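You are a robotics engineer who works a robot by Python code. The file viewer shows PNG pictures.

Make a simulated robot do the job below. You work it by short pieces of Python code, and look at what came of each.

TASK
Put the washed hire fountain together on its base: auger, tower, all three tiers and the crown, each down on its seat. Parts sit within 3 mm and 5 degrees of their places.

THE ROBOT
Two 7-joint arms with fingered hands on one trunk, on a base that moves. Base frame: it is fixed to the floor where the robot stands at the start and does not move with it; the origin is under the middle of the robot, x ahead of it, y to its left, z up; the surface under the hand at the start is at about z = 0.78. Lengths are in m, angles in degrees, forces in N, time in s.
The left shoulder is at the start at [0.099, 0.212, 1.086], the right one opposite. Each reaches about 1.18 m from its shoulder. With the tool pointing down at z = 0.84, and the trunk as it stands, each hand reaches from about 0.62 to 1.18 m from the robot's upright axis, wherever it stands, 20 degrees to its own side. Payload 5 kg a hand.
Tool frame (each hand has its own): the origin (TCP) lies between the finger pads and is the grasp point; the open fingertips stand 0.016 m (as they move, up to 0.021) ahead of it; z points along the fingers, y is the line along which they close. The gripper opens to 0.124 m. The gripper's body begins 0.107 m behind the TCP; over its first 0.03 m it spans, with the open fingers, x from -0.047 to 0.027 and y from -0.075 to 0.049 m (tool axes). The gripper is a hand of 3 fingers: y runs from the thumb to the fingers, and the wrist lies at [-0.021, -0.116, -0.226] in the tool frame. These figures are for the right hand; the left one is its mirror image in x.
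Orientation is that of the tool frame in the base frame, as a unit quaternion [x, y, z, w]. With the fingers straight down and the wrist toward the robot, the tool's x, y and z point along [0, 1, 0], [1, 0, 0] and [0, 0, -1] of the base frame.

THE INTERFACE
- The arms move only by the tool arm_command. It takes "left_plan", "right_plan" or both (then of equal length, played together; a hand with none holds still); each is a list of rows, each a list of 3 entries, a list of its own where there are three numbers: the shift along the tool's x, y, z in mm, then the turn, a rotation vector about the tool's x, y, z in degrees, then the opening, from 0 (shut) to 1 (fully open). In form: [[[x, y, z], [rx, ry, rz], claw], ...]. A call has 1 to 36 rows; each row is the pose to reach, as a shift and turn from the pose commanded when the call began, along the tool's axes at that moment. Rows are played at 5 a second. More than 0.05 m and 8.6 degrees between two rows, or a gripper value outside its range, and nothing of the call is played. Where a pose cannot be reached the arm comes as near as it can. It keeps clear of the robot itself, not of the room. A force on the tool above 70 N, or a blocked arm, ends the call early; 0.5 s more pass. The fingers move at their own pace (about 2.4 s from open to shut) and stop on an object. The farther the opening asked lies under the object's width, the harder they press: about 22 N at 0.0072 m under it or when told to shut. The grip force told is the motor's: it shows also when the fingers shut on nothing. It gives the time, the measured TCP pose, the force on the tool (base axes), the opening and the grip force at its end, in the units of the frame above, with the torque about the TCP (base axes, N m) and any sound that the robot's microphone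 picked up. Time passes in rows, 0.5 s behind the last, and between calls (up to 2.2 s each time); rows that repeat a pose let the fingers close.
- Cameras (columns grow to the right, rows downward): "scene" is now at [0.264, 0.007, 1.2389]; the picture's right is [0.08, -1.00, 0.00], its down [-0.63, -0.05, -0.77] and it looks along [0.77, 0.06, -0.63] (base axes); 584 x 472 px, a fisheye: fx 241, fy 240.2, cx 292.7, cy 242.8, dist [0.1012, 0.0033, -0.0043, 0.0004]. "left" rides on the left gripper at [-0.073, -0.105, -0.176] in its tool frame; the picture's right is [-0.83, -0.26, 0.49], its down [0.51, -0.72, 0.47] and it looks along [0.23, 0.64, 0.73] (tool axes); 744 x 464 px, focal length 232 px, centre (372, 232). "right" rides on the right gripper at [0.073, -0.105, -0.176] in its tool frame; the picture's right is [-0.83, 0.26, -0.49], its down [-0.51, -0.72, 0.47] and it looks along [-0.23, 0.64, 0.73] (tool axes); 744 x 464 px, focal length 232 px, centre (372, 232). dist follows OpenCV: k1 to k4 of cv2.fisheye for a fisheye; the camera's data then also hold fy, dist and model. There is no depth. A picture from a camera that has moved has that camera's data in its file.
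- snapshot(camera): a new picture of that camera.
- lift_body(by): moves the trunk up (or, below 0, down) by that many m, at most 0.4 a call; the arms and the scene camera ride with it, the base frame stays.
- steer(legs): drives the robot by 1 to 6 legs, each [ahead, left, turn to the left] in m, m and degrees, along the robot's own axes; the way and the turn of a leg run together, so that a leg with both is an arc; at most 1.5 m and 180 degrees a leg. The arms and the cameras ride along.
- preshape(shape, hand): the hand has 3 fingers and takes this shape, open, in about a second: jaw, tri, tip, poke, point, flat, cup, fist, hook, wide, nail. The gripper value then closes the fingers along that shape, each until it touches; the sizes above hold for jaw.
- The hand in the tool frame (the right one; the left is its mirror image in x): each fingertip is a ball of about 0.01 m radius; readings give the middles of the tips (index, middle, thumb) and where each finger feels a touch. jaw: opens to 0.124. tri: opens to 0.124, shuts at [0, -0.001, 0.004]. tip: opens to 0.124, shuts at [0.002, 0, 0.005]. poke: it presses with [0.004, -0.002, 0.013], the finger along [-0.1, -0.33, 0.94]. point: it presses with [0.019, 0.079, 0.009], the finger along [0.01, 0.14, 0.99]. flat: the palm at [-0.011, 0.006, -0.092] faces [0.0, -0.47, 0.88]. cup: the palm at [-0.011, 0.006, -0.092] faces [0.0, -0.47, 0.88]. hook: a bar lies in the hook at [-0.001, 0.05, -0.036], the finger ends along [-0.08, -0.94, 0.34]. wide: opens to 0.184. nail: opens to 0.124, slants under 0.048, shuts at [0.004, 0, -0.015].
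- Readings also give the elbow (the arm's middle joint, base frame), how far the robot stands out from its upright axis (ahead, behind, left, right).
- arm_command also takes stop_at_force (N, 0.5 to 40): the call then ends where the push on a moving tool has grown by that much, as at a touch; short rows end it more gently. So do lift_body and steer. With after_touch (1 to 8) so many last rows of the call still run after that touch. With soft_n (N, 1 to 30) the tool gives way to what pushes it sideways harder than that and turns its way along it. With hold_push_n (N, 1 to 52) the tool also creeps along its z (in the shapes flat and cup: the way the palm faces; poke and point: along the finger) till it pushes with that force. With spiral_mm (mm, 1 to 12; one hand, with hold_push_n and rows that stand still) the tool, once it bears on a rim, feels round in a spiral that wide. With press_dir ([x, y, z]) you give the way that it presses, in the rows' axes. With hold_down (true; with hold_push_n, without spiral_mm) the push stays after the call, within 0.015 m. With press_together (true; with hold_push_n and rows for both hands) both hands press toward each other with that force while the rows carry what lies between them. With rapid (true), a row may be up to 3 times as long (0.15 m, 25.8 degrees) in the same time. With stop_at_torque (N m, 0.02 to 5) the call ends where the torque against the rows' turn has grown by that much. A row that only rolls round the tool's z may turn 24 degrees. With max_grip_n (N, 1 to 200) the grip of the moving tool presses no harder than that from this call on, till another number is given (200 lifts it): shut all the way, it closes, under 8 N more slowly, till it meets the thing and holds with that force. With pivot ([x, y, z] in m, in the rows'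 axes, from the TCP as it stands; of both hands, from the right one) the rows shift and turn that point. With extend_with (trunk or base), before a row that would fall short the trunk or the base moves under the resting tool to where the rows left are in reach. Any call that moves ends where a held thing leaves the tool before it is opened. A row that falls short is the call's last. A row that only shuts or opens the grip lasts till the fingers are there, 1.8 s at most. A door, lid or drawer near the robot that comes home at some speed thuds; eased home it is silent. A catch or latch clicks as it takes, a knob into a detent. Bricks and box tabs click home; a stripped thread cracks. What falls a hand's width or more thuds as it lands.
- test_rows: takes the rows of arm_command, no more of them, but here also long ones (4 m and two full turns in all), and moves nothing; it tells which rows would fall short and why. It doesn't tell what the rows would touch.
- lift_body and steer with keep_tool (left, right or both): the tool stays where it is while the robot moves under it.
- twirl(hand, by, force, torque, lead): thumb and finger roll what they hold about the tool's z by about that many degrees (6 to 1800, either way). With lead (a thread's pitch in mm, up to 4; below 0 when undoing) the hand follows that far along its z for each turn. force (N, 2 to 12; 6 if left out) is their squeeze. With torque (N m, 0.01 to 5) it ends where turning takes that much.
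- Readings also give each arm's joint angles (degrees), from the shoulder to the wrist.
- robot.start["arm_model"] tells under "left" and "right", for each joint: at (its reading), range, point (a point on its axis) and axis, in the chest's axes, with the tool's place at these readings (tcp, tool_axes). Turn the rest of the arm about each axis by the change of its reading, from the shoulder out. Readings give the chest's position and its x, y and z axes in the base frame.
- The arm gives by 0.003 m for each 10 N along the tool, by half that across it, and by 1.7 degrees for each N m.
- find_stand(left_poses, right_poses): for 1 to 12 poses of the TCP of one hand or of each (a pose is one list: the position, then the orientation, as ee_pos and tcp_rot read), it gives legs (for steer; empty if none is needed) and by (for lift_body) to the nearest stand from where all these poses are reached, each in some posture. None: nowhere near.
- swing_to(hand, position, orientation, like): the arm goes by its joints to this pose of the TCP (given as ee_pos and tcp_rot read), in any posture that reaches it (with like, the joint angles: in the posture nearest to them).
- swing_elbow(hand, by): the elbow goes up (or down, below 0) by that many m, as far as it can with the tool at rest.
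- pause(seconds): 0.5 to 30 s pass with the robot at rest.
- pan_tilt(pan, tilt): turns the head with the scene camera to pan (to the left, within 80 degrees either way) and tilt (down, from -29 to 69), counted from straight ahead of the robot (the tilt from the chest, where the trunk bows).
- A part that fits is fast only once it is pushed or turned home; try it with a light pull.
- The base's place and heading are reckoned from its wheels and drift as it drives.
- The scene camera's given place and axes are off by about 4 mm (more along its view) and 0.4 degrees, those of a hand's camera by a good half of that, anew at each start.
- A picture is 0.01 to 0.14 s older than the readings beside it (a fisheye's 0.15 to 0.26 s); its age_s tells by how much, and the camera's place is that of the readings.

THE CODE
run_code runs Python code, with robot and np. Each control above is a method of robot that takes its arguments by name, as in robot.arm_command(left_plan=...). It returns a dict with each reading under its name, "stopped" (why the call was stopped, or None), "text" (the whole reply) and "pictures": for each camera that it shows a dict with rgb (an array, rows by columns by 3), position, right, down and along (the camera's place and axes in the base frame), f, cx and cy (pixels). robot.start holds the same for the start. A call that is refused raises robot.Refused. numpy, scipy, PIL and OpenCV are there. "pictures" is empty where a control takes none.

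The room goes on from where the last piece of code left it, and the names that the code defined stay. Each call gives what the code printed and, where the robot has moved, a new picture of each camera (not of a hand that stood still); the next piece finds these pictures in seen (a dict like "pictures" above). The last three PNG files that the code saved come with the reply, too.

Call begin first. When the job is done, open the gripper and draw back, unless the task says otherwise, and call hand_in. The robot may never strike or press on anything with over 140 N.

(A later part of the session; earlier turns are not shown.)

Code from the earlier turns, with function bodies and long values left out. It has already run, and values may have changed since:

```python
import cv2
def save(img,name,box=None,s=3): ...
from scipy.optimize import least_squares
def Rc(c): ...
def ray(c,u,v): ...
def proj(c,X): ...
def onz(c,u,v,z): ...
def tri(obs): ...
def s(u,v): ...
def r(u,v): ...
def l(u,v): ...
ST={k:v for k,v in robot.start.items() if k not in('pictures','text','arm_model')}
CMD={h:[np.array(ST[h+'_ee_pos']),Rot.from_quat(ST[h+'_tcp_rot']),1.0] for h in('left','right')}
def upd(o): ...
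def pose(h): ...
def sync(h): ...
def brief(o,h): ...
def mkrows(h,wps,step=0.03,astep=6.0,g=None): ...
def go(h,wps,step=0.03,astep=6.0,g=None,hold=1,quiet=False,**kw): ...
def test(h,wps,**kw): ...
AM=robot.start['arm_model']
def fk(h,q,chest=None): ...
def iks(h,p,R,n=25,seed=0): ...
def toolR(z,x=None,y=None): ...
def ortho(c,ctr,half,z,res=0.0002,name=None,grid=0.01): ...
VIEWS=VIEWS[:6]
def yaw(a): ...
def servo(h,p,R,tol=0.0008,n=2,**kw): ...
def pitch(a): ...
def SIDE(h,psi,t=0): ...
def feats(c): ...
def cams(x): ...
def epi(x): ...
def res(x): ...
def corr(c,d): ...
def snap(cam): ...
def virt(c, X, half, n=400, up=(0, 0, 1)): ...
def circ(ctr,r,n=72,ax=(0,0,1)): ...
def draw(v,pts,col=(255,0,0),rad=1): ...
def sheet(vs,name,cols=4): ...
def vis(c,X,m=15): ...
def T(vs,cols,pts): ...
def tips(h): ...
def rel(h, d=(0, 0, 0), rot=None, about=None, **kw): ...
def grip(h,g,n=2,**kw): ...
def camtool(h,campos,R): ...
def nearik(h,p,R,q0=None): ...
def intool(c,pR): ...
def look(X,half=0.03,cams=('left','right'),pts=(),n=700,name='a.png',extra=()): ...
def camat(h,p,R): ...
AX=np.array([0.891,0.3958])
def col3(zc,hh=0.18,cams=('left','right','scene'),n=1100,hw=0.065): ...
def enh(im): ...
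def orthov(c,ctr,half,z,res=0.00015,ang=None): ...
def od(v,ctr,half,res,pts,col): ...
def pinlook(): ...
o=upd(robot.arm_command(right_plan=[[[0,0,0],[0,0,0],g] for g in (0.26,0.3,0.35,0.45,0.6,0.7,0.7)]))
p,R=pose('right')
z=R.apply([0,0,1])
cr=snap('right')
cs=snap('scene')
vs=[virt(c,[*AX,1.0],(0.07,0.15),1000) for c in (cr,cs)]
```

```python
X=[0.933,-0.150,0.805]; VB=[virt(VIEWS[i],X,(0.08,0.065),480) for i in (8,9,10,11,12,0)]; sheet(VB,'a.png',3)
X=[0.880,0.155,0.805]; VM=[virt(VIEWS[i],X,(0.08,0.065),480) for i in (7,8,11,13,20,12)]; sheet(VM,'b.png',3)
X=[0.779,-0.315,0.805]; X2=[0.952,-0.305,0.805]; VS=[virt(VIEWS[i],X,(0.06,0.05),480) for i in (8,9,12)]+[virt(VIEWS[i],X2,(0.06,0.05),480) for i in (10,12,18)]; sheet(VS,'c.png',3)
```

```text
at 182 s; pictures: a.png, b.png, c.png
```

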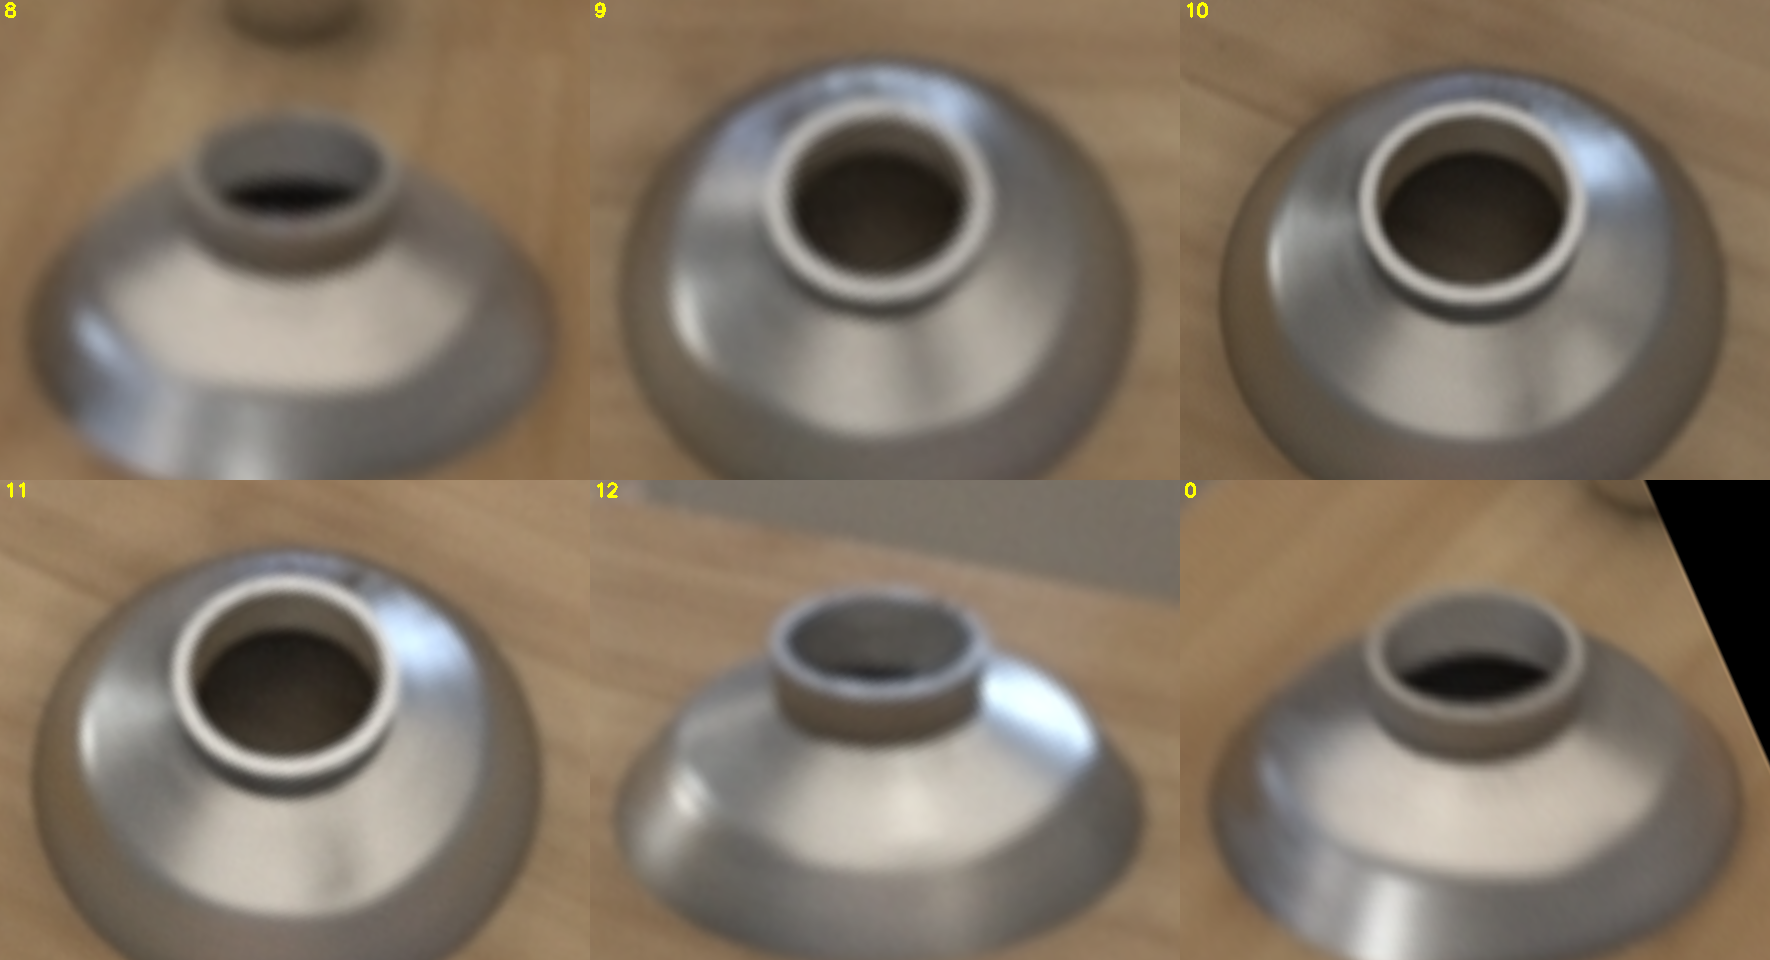

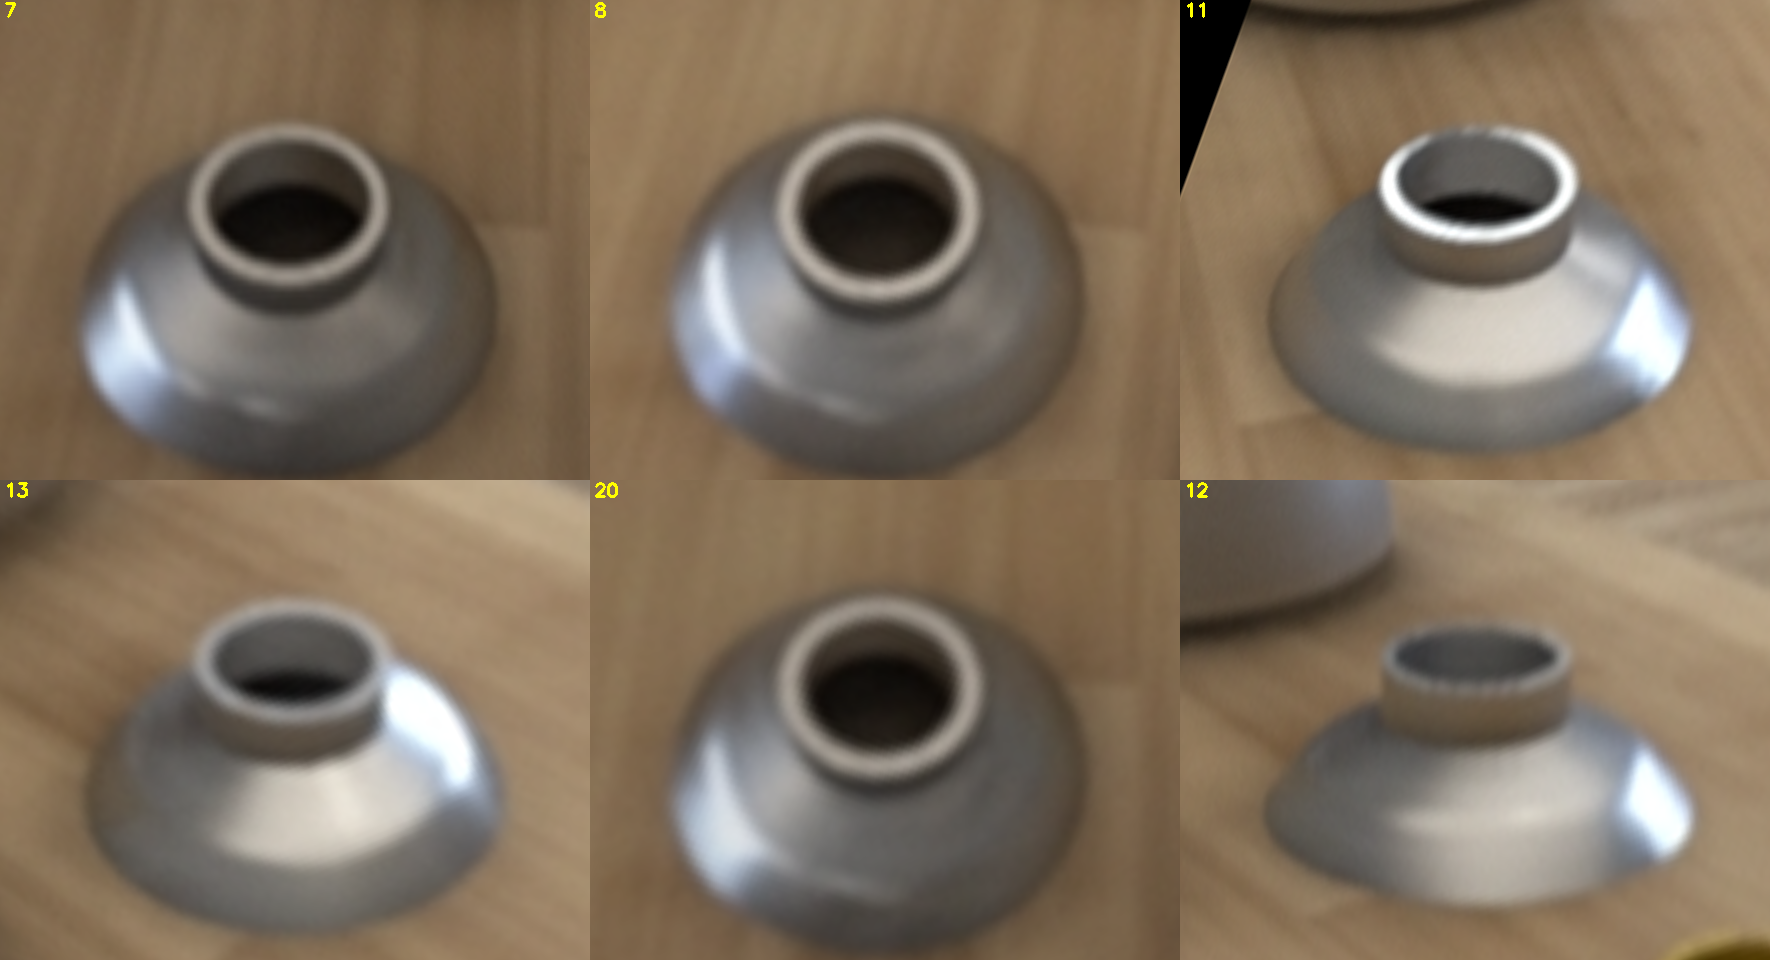

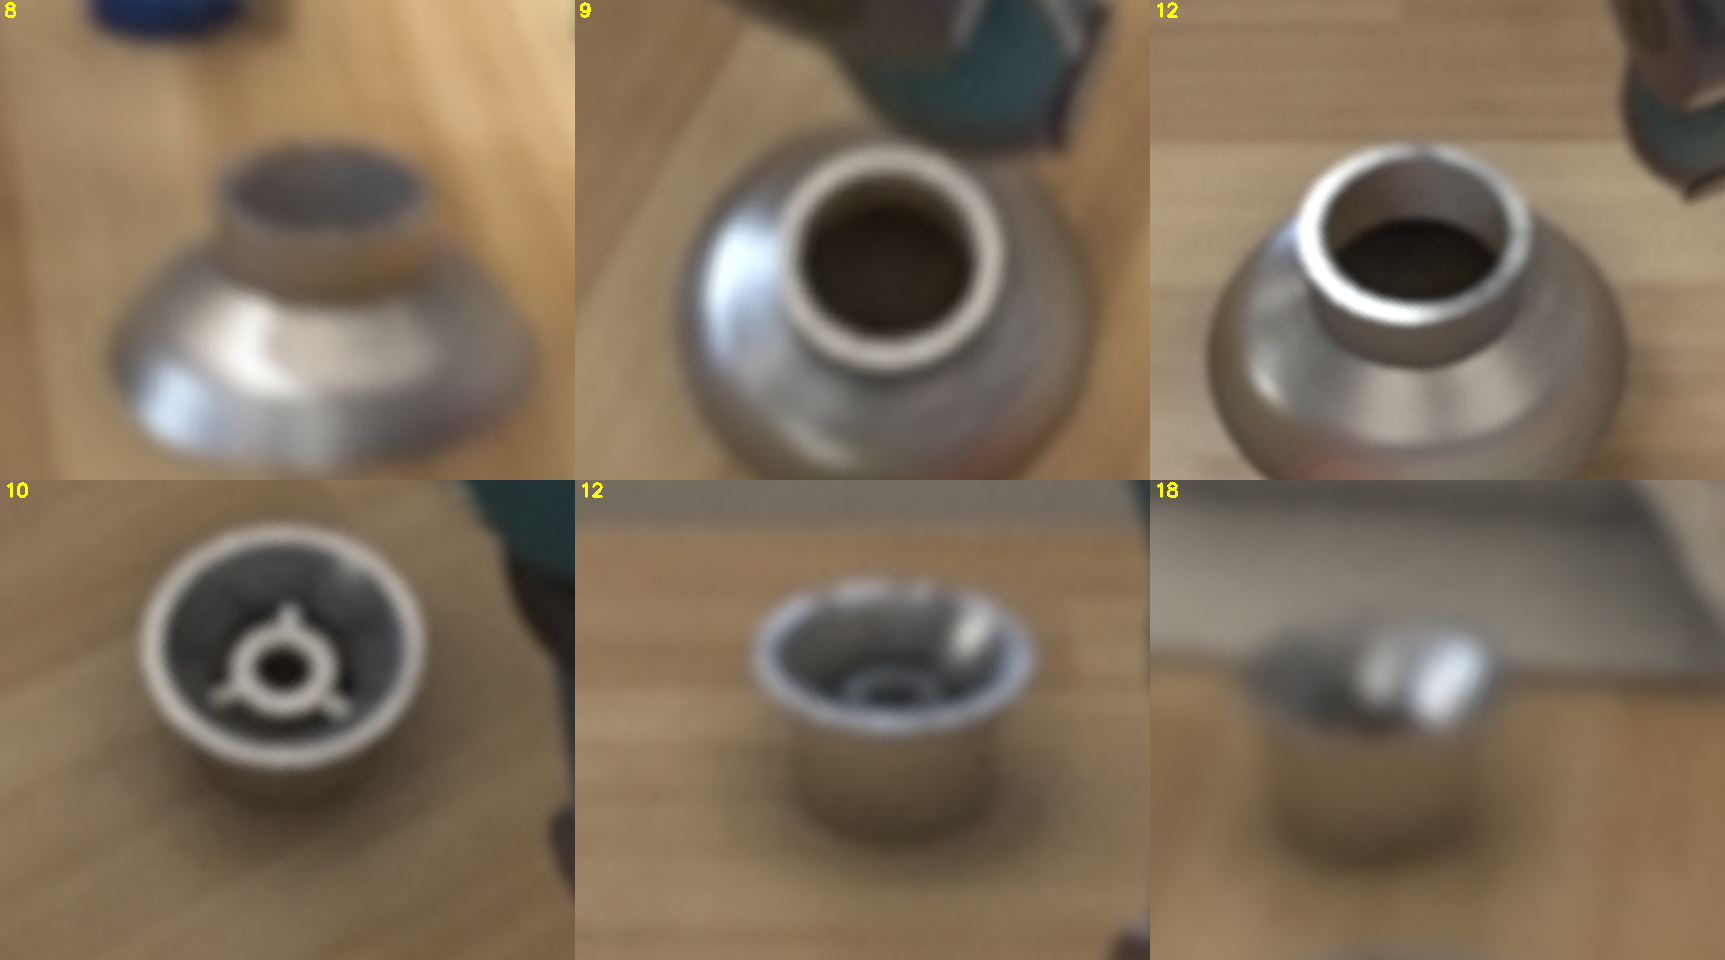

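```python
def ringfit(vs,cols,data,x0):
    # data: list of (sheet-index, left,right,top,bottom) extents of the ellipse in sheet pixels
    H,W=vs[0]['rgb'].shape[:2]
    def f(x):
        C=circ(x[:3],x[3],180); r=[]
        for i,l_,r_,t_,b_ in data:
            u=proj(vs[i],C)+[W*(i%cols),H*(i//cols)]
            for a,b in zip((l_,r_,t_,b_),(u[:,0].min(),u[:,0].max(),u[:,1].min(),u[:,1].max())):
                if a is not None: r.append(a-b)
        return np.array(r)
    s_=least_squares(f,x0,x_scale=1e-3); print(s_.x,np.round(s_.fun)); return s_.x
BIG=ringfit(VB,3,[(1,763,995,95,308),(2,1359,1587,100,308),(3,171,401,573,778),(4,769,989,587,698),(5,1366,1587,588,722)],[.933,-.15,.83,.028])
ringfit(VB,3,[(0,27,555,None,None),(1,618,1140,None,None),(2,1220,1727,None,None),(3,32,543,None,None),(4,614,1145,None,962),(5,1210,1743,None,None)],[.933,-.15,.785,.07])
MID=ringfit(VM,3,[(0,187,389,123,288),(1,777,981,118,304),(2,1380,1578,127,242),(3,194,393,598,724),(4,777,983,595,782),(5,1381,1575,622,697)],[.88,.155,.83,.026])
ringfit(VM,3,[(0,82,498,None,478),(1,670,1086,None,480),(2,1270,1692,None,452),(3,86,505,None,935),(4,670,1087,None,955),(5,1265,1695,None,908)],[.88,.155,.785,.06])
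SML=ringfit(VS,3,[(0,213,437,140,242),(1,779,1004,143,373),(2,1297,1532,143,326)],[.78,-.315,.82,.023])
ringfit(VS,3,[(0,112,542,None,472),(1,676,1096,None,None),(2,1207,1628,None,None)],[.78,-.315,.785,.045])
CRW=ringfit(VS,3,[(3,141,426,523,768),(4,753,1037,580,730),(5,1240,1500,625,745)],[.95,-.305,.82,.028])
# neck heights
for vs,i,X,(u,w) in((VB,4,BIG,(878,745)),(VM,5,MID,(1477,748)),(VS,2,SML,(1415,368))):
    v=vs[i];H,W=v['rgb'].shape[:2]
    zs=np.arange(0.79,0.83,0.0005); print(zs[np.argmin([abs(proj(v,circ([X[0],X[1],z],X[3]))[:,1].max()-w%H) for z in zs])])
v=virt(VIEWS[56],[*AX,1.25],(0.065,0.13),1300); 
vs=[virt(VIEWS[78],[*AX,1.0],(0.05,0.14),1400),virt(VIEWS[56],[*AX,1.25],(0.05,0.14),1400)]
for v,z0 in zip(vs,(0.871,1.3392-0.9794+0.78)):
    for h in np.arange(0,0.231,0.01):
        d=v['position'][:2]-AX; d/=np.linalg.norm(d); rr=0.026-h*0.035
        u=proj(v,[*(AX+d*rr),z0+h])[0]; cv2.line(v['rgb'],(int(u[0]-15),int(u[1])),(int(u[0]+15),int(u[1])),(255,0,0),1); cv2.putText(v['rgb'],str(int(round(h*1000))),(int(u[0]+18),int(u[1]+4)),0,.45,(255,255,0),1)
sheet(vs,'a.png',2)
```

```text
[ 0.9322 -0.1488  0.8295  0.0296] [-2.  2. -6.  6.  7.  1.  2.  3. -1. -5. -5. -3.  3. -3. -2.  0.  3.  1.  3.  1.]
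[ 0.9328 -0.1488  0.7809  0.0731] [-2. -5. -2. -0.  4.  2. -3. -2. -1. -0.  0.  3.  4.]
[0.8814 0.1561 0.8232 0.0269] [ 1. -2.  0.  3.  2. -0. -4.  3.  3. -2.  2. -2.  0. -3. -6. -1.  1.  2. -8.  2.  4. -2.  2.  5.]
[0.8816 0.1556 0.7796 0.0587] [ 2.  1.  0. -2.  1.  1.  1.  1. -5. -1. -3. -2. -1.  1. -4.  0.  3.  7.]
[ 0.7705 -0.311   0.8183  0.0233] [-3. -6.  1. -4.  6.  0. -3.  9.  0. -1.  0.  0.]
[ 0.7708 -0.3112  0.7789  0.0456] [ 1. -2.  0. -0.  0. -1.  1.]
[ 0.967  -0.3114  0.8107  0.0293] [  3.   8.  -2.   6.  -5.   3. -11.  -5.   9. -11.  11.   3.]
0.8154999999999972
0.8074999999999981
0.8039999999999985
at 182 s; pictures: a.png
```

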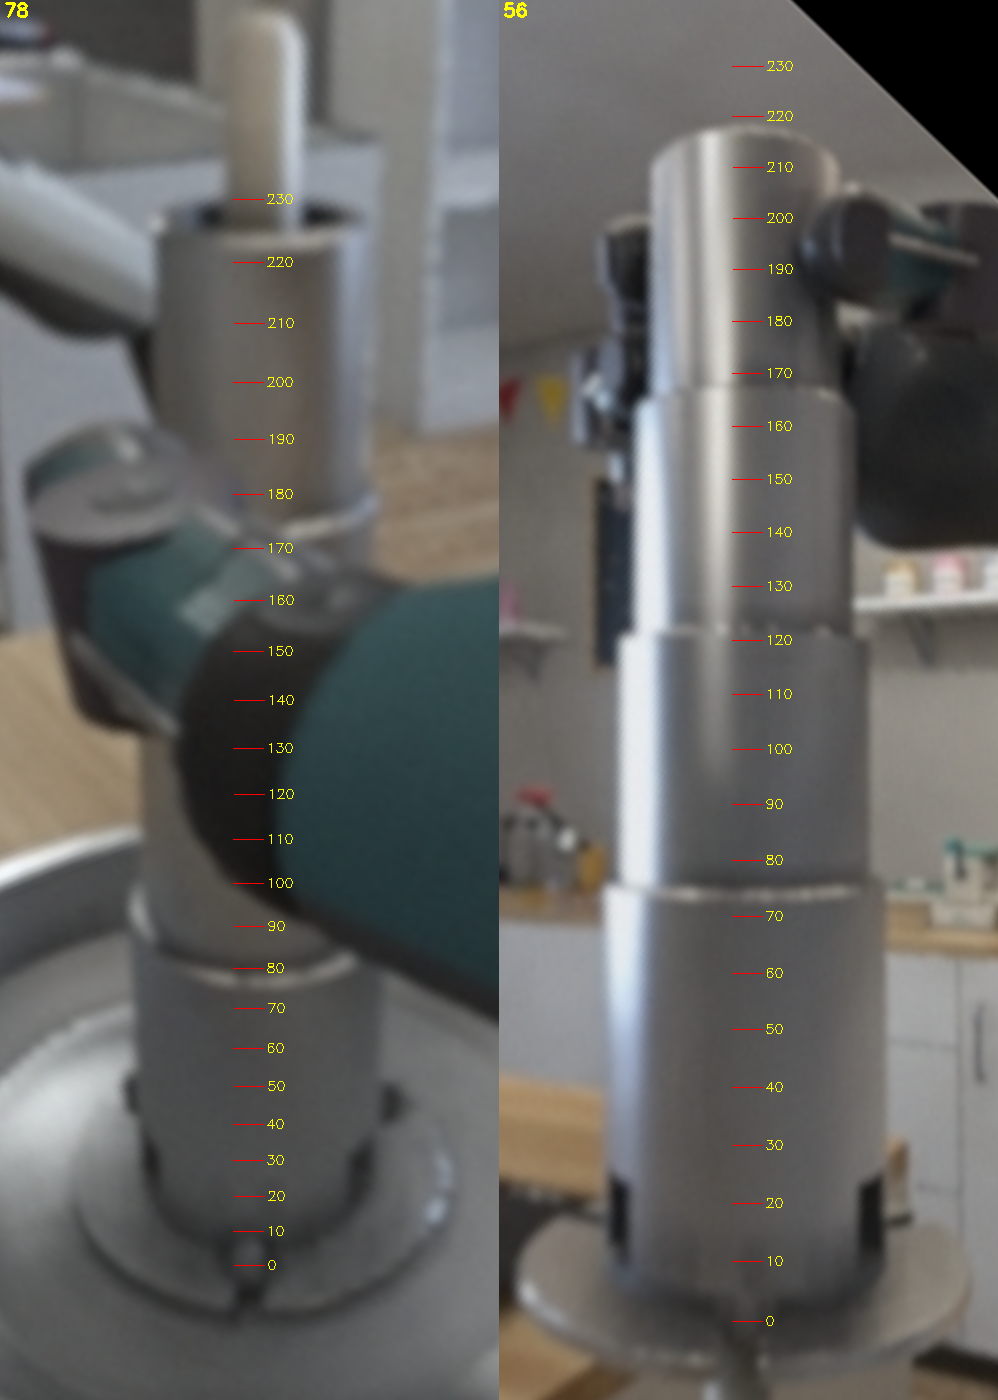

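```python
print('wheel knob',tri([(VIEWS[14],233,343),(VIEWS[15],625,216),(VIEWS[4],225,325)]))
sync('right')
RB=SIDE('right',55,40)
go('right',[([0.86,0.15,1.12],SIDE('right',80,10)),([0.88,-0.15,1.05],RB)],hold=2)
o=upd(robot.preshape(shape='tip',hand='right')); print(o['text']); CMD['right'][2]=1.0
for g in (0.7,0.45):
    grip('right',g,3)
grip('right',0.7,3)
```

```text
wheel knob (array([ 0.6348, -0.0163,  0.8918]), [array([ 4.2, -1.7]), array([0. , 1.5]), array([0.4, 1.2])])
!! off by 0.0373 5.7

right t 185.6 stop None p [0.8783, -0.1134, 1.0571] q [0.777, 0.43, 0.398, -0.228] F [-0.1, -0.4, 0.3] T [0.01, 0.02, 0.0] w 0.0863 gf 0.0 elb [0.4247, -0.4681, 1.4402] J [150.2, 34.6, -146.6, 106.1, 10.8, -30.1, -172.2]
clock: 186.5
left_ee_pos: [0.9201, 0.5985, 0.9286]
left_tcp_rot: [0.709, 0.705, -0.002, 0.002]
left_force: [-0.1, -0.2, 0.6]
left_ft_torque: [-0.01, 0.0, 0.02]
left_grip_width: 0.1241
left_grasp_force: 0.0
left_shape: jaw
left_fingertips: [[-0.0084, 0.0709, 0.0037], [0.017, 0.0715, 0.0052], [0.0001, -0.0721, 0.0018]]
left_joint angles: [105.6, 55.9, -81.2, 56.4, 85.4, -49.0, -0.2]
left_elbow: [0.3675, 0.588, 1.1916]
right_ee_pos: [0.8779, -0.113, 1.0573]
right_tcp_rot: [0.777, 0.43, 0.398, -0.228]
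right_force: [-0.7, -0.5, -0.5]
right_ft_torque: [0.05, 0.0, 0.03]
right_grip_width: 0.1096
right_grasp_force: 0.0
right_shape: tip
right_fingertips: [[-0.0007, 0.0717, 0.0031], [-0.0123, -0.0039, -0.0514], [0.0006, -0.072, 0.0023]]
right_joint angles: [150.3, 34.5, -146.7, 106.1, 10.9, -30.2, -172.2]
right_elbow: [0.4264, -0.4656, 1.4384]
trunk travel left (down, up): [-0.436, 0.128]
robot x, y, heading: [-0.0011, -0.0015, 0.3]
stands out: [1.016, 0.26, 0.696, 0.562]
chest position: [0.053, -0.0007, 1.2516]
chest axes: [[0.8917, 0.0, -0.4526], [0.0, 1.0, 0.0], [0.4526, 0.0, 0.8917]]
head pan, tilt: [4.7, 39.2]
right t 187.7 stop None p [0.878, -0.113, 1.0572] q [0.777, 0.43, 0.398, -0.228] F [0.1, -0.2, 0.0] T [-0.03, 0.04, 0.02] w 0.0859 gf 0.0 elb [0.4247, -0.466, 1.4382] J [150.3, 34.5, -146.6, 106.1, 10.8, -30.2, -172.2]
[[0.0002, 0.0519, 0.0051], [-0.0132, -0.0039, -0.0558], [-0.0003, -0.055, 0.0036]]
right t 189.3 stop None p [0.878, -0.113, 1.0572] q [0.777, 0.43, 0.398, -0.228] F [0.3, -0.5, 0.3] T [-0.01, -0.02, 0.02] w 0.0553 gf 0.2 elb [0.4247, -0.466, 1.4382] J [150.3, 34.5, -146.6, 106.1, 10.8, -30.2, -172.2]
[[-0.0001, 0.0372, 0.0053], [-0.0125, -0.0045, -0.0575], [-0.0009, -0.0385, 0.0041]]
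right t 190.9 stop None p [0.878, -0.113, 1.0572] q [0.777, 0.43, 0.398, -0.228] F [-0.4, -0.5, -0.2] T [0.01, -0.03, -0.02] w 0.0837 gf 0.2 elb [0.4247, -0.466, 1.4382] J [150.3, 34.5, -146.6, 106.1, 10.8, -30.2, -172.2]
[[0.0005, 0.0524, 0.0047], [-0.0125, -0.0045, -0.0575], [0.0003, -0.0539, 0.0029]]
at 191 s; pictures: scene, right
```

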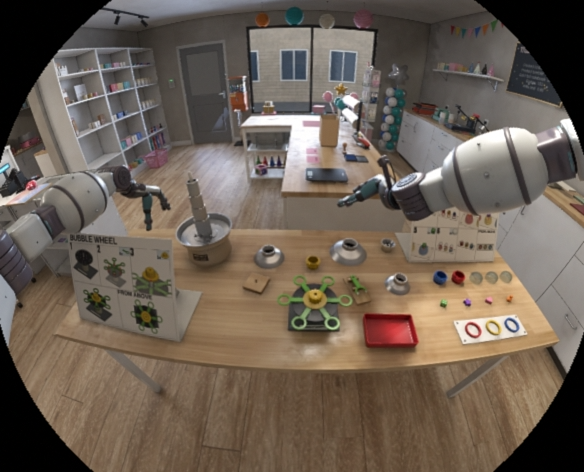

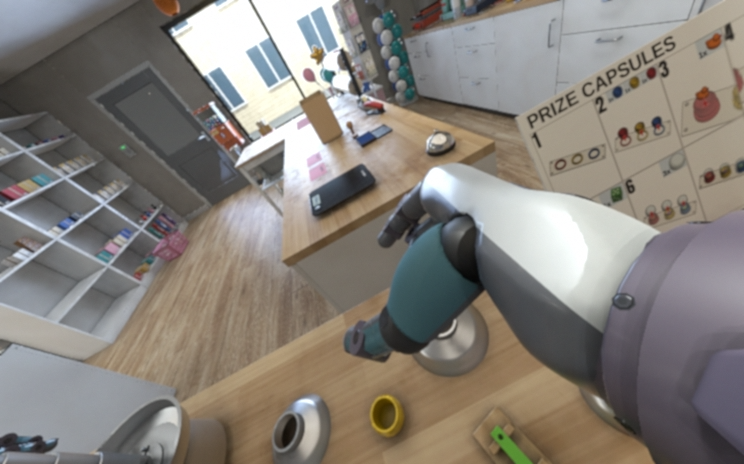

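```python
def ikfam(h,p,R,zs,n=12):
    rg=np.array(AM[h]['range']); rs=np.random.RandomState(1); out=[]
    for ze in zs:
        def f(q):
            a,b,pts=fk(h,q); return np.r_[(a-p)*10,(b.inv()*R).as_rotvec(),(pts[3][2]-ze)*3]
        got=[]
        for i in range(n):
            q0=np.r_[110,35,-90,80,rs.uniform(-160,160),rs.uniform(-90,90),rs.uniform(-160,160)]
            s_=least_squares(f,q0,bounds=(rg[:,0],rg[:,1]),x_scale=50,max_nfev=30)
            if s_.cost<1e-6 and not any(np.abs(s_.x-g).max()<5 for g in got): got.append(s_.x)
        for g in got: print('   elbz',ze,g.round(0))
for nm,p,R in[('big55',BIG[:3],SIDE('right',55,40)),('big85',BIG[:3],SIDE('right',85,40)),('place hi',np.r_[AX,1.19],SIDE('right',85,40)),('place lo',np.r_[AX,0.965],SIDE('right',85,40)),('place60 hi',np.r_[AX,1.19],SIDE('right',60,40))]:
    print(nm); ikfam('right',p,R,(1.0,1.1,1.2,1.3),n=5)
```

```text
big55
   elbz 1.0 [  76.   40.  -62.   87. -162.   39.  -66.]
   elbz 1.0 [ 76.  40. -62.  87.  18. -39. 114.]
   elbz 1.1 [ 95.  43. -92.  87.  13. -35. 139.]
   elbz 1.2 [ 113.   39. -121.   87.    6.  -32.  167.]
big85
   elbz 1.0 [  76.   37.  -54.   71.  -95.   32. -148.]
   elbz 1.0 [ 76.  37. -54.  71.  85. -32.  32.]
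   elbz 1.1 [ 95.  42. -88.  71. 111. -16.  26.]
   elbz 1.2 [ 114.   38. -123.   71.   28.    9.  130.]
place hi
   elbz 1.1 [ 95. -15. -39.  64.  27. -65.  74.]
   elbz 1.1 [  95.  -15.  -39.   64. -153.   65. -106.]
   elbz 1.2 [110.  -4. -68.  64.  48. -53.  92.]
   elbz 1.2 [ 110.   -4.  -68.   64. -132.   53.  -88.]
   elbz 1.3 [ 124.   -1.  -91.   64. -117.   41.  -76.]
   elbz 1.3 [124.  -1. -91.  64.  63. -41. 104.]
place lo
   elbz 1.0 [  83.  -10.  -50.   62. -156.   48. -103.]
   elbz 1.0 [ 83. -10. -50.  62.  24. -48.  77.]
   elbz 1.1 [ 99.  -3. -80.  62.  37. -38. 101.]
   elbz 1.1 [  99.   -3.  -80.   62. -143.   38.  -79.]
   elbz 1.2 [ 113.   -3. -104.   62.   44.  -28.  122.]
   elbz 1.2 [ 113.   -3. -104.   62. -136.   28.  -58.]
   elbz 1.3 [ 127.  -10. -131.   62. -141.   16.  -24.]
   elbz 1.3 [ 127.  -10. -131.   62.   39.  -16.  156.]
place60 hi
   elbz 1.1 [ 95. -19. -44.  67.   3. -77. 101.]
   elbz 1.2 [110.  -9. -70.  67.  26. -73. 120.]
   elbz 1.2 [ 110.   -9.  -70.   67. -154.   73.  -60.]
   elbz 1.3 [ 124.   -7.  -90.   67. -137.   64.  -46.]
   elbz 1.3 [124.  -7. -90.  67.  43. -64. 134.]
at 191 s; pictures: none, as the robot has not moved
```

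```python
sync('right'); p,R=pose('right')
go('right',[([0.85,-0.10,1.14],SIDE('right',65,25))],hold=1)
o=upd(robot.swing_to(hand='right',position=[0.85,-0.12,1.12],orientation=SIDE('right',60,40).as_quat().tolist(),like=[108,45,-85,100,35,-45,125])); brief(o,'right'); sync('right')
print(fk('right',ST['right_joint angles'])[2][3:6])
```

```text
right t 192.2 stop None p [0.8514, -0.0995, 1.1418] q [0.713, 0.452, 0.453, -0.288] F [-0.5, -1.1, -0.4] T [-0.02, 0.01, 0.0] w 0.0837 gf 0.0 elb [0.3833, -0.5262, 1.426] J [151.3, 44.0, -139.3, 110.3, 1.2, -25.6, -169.1]
right t 199.5 stop None p [0.8503, -0.1191, 1.1205] q [0.784, 0.455, 0.365, -0.212] F [0.1, -0.5, 0.6] T [0.0, -0.01, -0.01] w 0.0841 gf 0.1 elb [0.3845, -0.5733, 1.2086] J [109.4, 52.9, -79.7, 110.2, 42.8, -53.6, 117.6]
[[ 0.3856 -0.572   1.2075]
 [ 0.4927 -0.4739  1.2196]
 [ 0.6566 -0.2239  1.2489]]
at 200 s; pictures: scene, right
```

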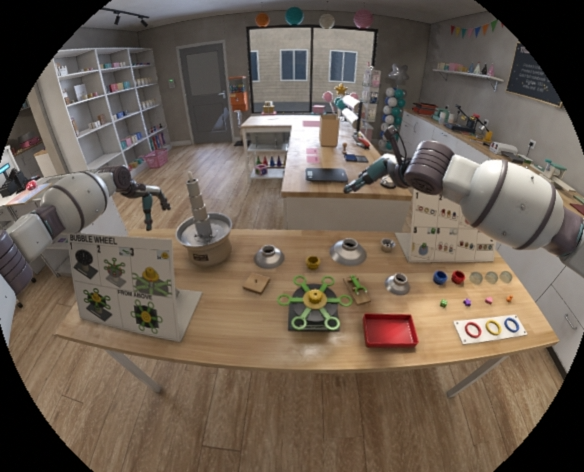

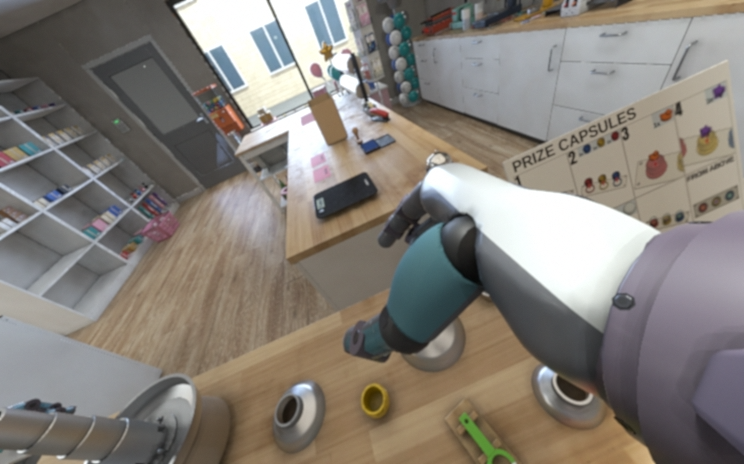

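```python
TIPC=np.array([-0.0002,-0.0007,0.0045])
RB=SIDE('right',65,40)
GB=np.array([0.9324,-0.1488,0.824]); pB_=GB-RB.apply(TIPC)
test('right',[(pB_+[0,0,0.04],RB),(pB_,RB),(pB_+[0,0,0.2],RB),(np.r_[AX,1.2],SIDE('right',85,40)),(np.r_[AX,0.96],SIDE('right',85,40))])
go('right',[(pB_+[0,0,0.12],RB)],hold=1)
print(fk('right',ST['right_joint angles'])[2][3:6])
sync('right')
go('right',[(pB_+[0,0,0.04],RB)],step=0.015,hold=3)
def tierpts(X,hn=0.014): return np.r_[circ(X[:3],X[3],36)]
vs=look(GB+[0,0,0.015],0.08,cams=('right','scene'),pts=[(tierpts(BIG),(255,0,0)),(tips('right'),(0,255,0))])
```

```text
every row is in reach
right fingertips at the last pose, as now bent (base frame): [[0.946, 0.394, 0.957], [0.884, 0.343, 0.987], [0.84, 0.402, 0.958]]
right t 201.6 stop None p [0.9312, -0.1545, 0.948] q [0.766, 0.484, 0.357, -0.226] F [-0.3, -0.6, 0.5] T [0.01, 0.02, 0.02] w 0.0841 gf 0.0 elb [0.4022, -0.5431, 1.1431] J [99.6, 48.1, -84.8, 90.5, 39.5, -31.5, 109.8]
[[ 0.4017 -0.544   1.142 ]
 [ 0.5277 -0.4757  1.1162]
 [ 0.7467 -0.274   1.0765]]
right t 203.4 stop None p [0.9317, -0.1501, 0.865] q [0.764, 0.488, 0.356, -0.228] F [-0.6, 0.2, -0.3] T [0.02, -0.01, 0.04] w 0.0841 gf 0.0 elb [0.4029, -0.5264, 1.0961] J [92.8, 45.4, -83.9, 85.6, 31.9, -26.5, 112.9]
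at 203 s; pictures: scene, right, a.png
```

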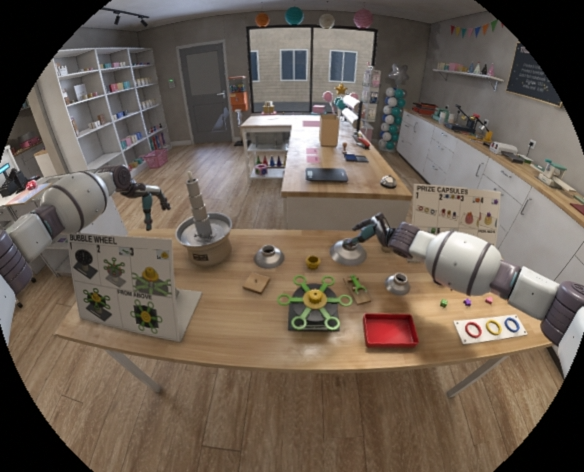

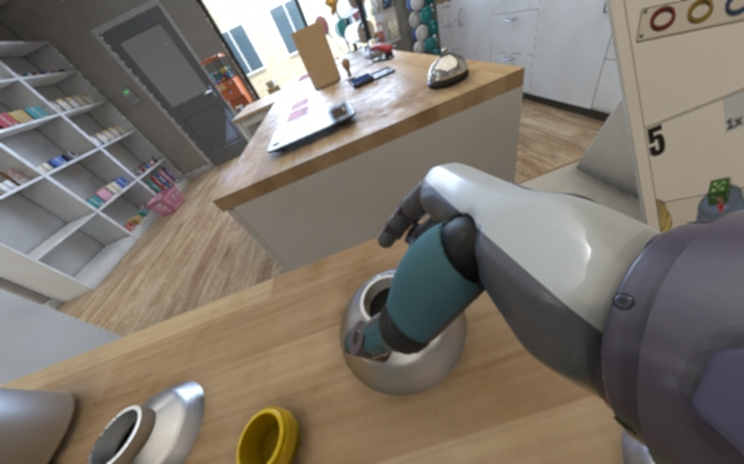

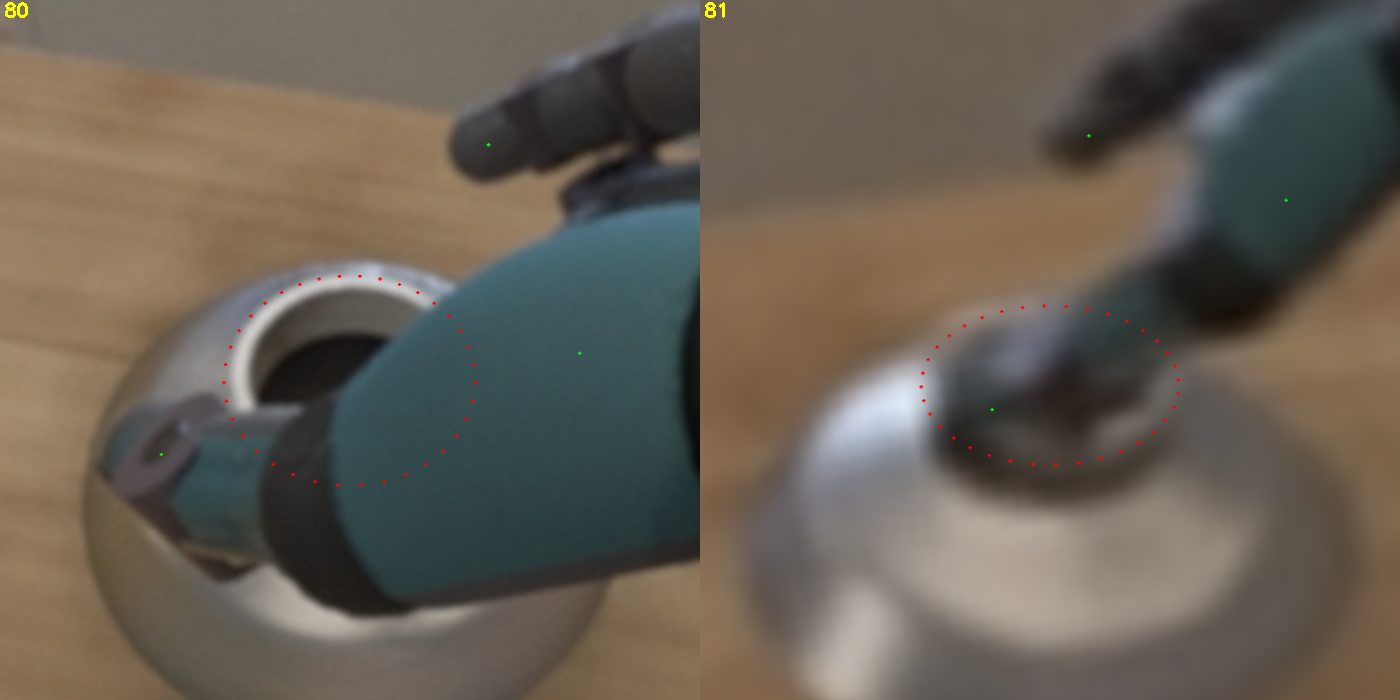

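```python
sync('right')
go('right',[(pB_+[0,0,0.003],RB)],step=0.006,hold=3,stop_at_force=2.5)
p,R=pose('right'); print(R.inv().apply(GB-p), tips('right'))
grip('right',0.53,3)
o=rel('right',[0,0,-0.012],step=0.001,hold=2,stop_at_force=2)
print(tips('right'),ST.get('right_touch'))
```

```text
right t 205.6 stop None p [0.9317, -0.1527, 0.8292] q [0.764, 0.488, 0.356, -0.228] F [0.4, -0.1, 1.0] T [-0.02, -0.01, 0.0] w 0.0841 gf 0.2 elb [0.4025, -0.5202, 1.0765] J [89.9, 44.2, -83.1, 83.0, 28.9, -24.3, 113.9]
[-0.0015 -0.001   0.0063] [[ 0.9814 -0.1717  0.8265]
 [ 0.9058 -0.1981  0.8566]
 [ 0.8838 -0.1279  0.8276]]
right t 206.9 stop None p [0.9316, -0.1527, 0.8293] q [0.764, 0.488, 0.356, -0.228] F [-0.5, -0.9, -0.5] T [-0.02, 0.0, 0.0] w 0.0644 gf 0.1 elb [0.4025, -0.5202, 1.0765] J [89.9, 44.2, -83.1, 83.0, 28.9, -24.3, 113.9]
[[0.0009, 0.0417, 0.0052], [-0.0125, -0.0045, -0.0575], [-0.0005, -0.0427, 0.0039]]
!! off by 0.0032 0.11
clock: 210.2
left_ee_pos: [0.9193, 0.6004, 0.9296]
left_tcp_rot: [0.709, 0.705, -0.002, 0.002]
left_force: [0.1, 1.0, 0.4]
left_mean force: [0.13, 0.59, -0.41]
left_ft_torque: [0.01, -0.02, -0.01]
left_grip_width: 0.1241
left_grasp_force: 0.0
left_shape: jaw
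left_fingertips: [[-0.0084, 0.0709, 0.0037], [0.017, 0.0715, 0.0052], [0.0001, -0.0721, 0.0018]]
left_joint angles: [105.7, 56.0, -81.2, 56.4, 85.4, -49.1, -0.2]
left_elbow: [0.3654, 0.5908, 1.1896]
right_ee_pos: [0.9315, -0.1521, 0.8204]
right_tcp_rot: [0.764, 0.488, 0.356, -0.227]
right_force: [0.7, 0.5, 0.8]
right_mean force: [0.48, -0.
right t 210.2 stop stopped in row 14 (right hand): the force on the tool changed by as much as was asked; the commanded pose now lies on the row's line, as far along as the tool got p [0.9315, -0.1521, 0.8204] q [0.764, 0.488, 0.356, -0.227] F [0.7, 0.5, 0.8] T [-0.02, -0.03, 0.02] w 0.0666 gf 0.1 elb [0.3991, -0.5166, 1.0688] J [88.8, 43.8, -82.4, 82.2, 28.0, -23.7, 113.9]
[[ 0.9727 -0.1665  0.8174]
 [ 0.9055 -0.1974  0.8478]
 [ 0.8924 -0.1315  0.8173]] [[-0.0079, 0.0463, 0.015], None, None]
at 210 s; pictures: scene, right
```

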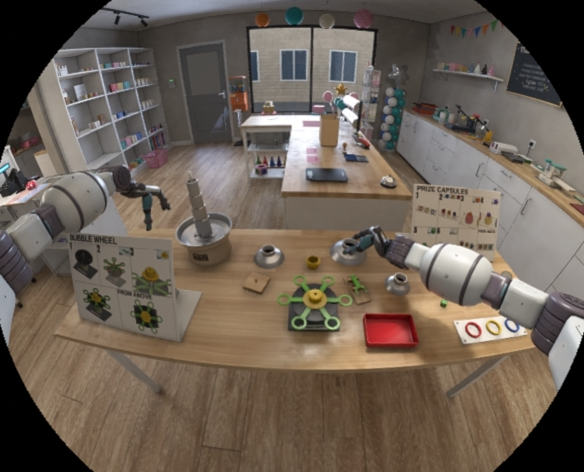

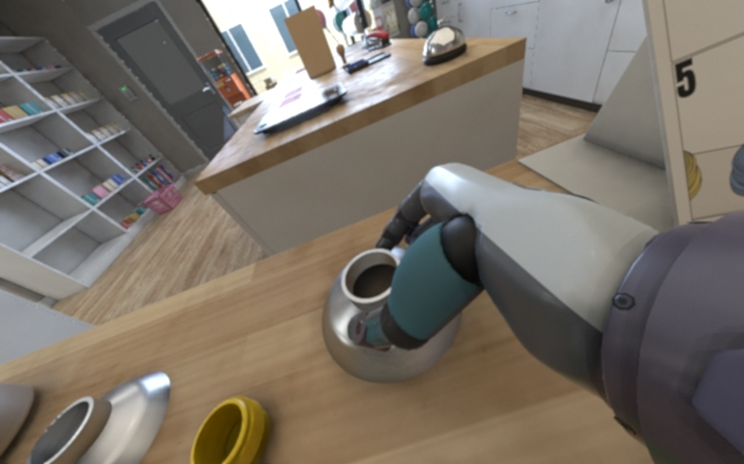

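```python
def go2(h,wps,**kw):
    return go(h,wps,**kw)
o=rel('right',[0.0002,0.0003,0.0068],step=0.004,hold=3)
print(tips('right'))
o=grip('right',0.0,6,max_grip_n=6); print(ST.get('right_touch'),ST['right_mean force'])
o=grip('right',0.0,4,max_grip_n=18); print(ST.get('right_touch'),ST['right_mean force'],tips('right'))
ca=snap('right')
o=rel('right',[0,0,0.03],step=0.005,hold=4); print(ST.get('right_touch'),ST['right_mean force'])
cb=snap('right'); cs=snap('scene')
vs=[virt(intool(c,c['R']),[-0.015,0,0.015],0.09,600,up=(0.766,0,-0.643)) for c in (ca,cb,cs)]
p,R=ca['R']
for v in vs: draw(v,R.inv().apply(np.r_[circ(BIG[:3],BIG[3],36),circ([BIG[0],BIG[1],0.7805],0.073,72)]-p),rad=1)
sheet(vs,'a.png',3)
```

```text
right t 211.3 stop None p [0.9321, -0.1524, 0.8264] q [0.764, 0.488, 0.355, -0.228] F [0.1, 0.1, -0.1] T [0.0, 0.0, -0.02] w 0.066 gf 0.1 elb [0.4003, -0.5186, 1.0768] J [89.3, 43.9, -82.5, 82.6, 28.8, -24.1, 113.5]
[[ 0.9719 -0.1668  0.823 ]
 [ 0.9062 -0.1978  0.8539]
 [ 0.893  -0.1318  0.8234]]
right t 213.3 stop None p [0.9321, -0.1522, 0.8261] q [0.764, 0.488, 0.355, -0.228] F [-0.5, 0.5, 0.3] T [0.03, -0.01, 0.04] w 0.0522 gf 6.1 elb [0.4003, -0.5186, 1.0768] J [89.3, 43.9, -82.5, 82.5, 28.8, -24.1, 113.5]
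[[0.0004, 0.0333, 0.0055], [-0.0128, -0.0042, -0.0701], [0.0003, -0.0388, 0.0029]]
[[-0.0011, 0.0269, 0.0037], None, [-0.0002, -0.029, 0.0044]] [0.06, 0.12, 0.12]
right t 214.2 stop None p [0.9323, -0.1524, 0.8262] q [0.764, 0.488, 0.355, -0.228] F [0.0, -0.1, 0.4] T [0.02, -0.05, -0.01] w 0.0486 gf 17.4 elb [0.4012, -0.5195, 1.0734] J [89.3, 43.9, -82.5, 82.5, 28.7, -24.1, 113.5]
[[0.0003, 0.0332, 0.0055], [-0.0132, -0.0026, -0.0704], [0.0003, -0.0367, 0.003]]
[[-0.0005, 0.0271, 0.004], None, [-0.0004, -0.0298, 0.0046]] [0.02, 0.27, 0.04] [[ 0.9643 -0.1623  0.8228]
 [ 0.9038 -0.2079  0.8614]
 [ 0.9    -0.1347  0.8246]]
right t 216.3 stop None p [0.9337, -0.1531, 0.8557] q [0.764, 0.488, 0.355, -0.228] F [0.4, 0.5, -1.4] T [-0.06, 0.04, -0.03] w 0.0486 gf 18.2 elb [0.3996, -0.5271, 1.0906] J [91.4, 45.1, -82.6, 84.9, 31.7, -26.1, 111.9]
[[-0.0015, 0.0275, 0.0046], None, [-0.0003, -0.0295, 0.0031]] [-0.08, 0.31, -1.15]
at 216 s; pictures: scene, right, a.png
```

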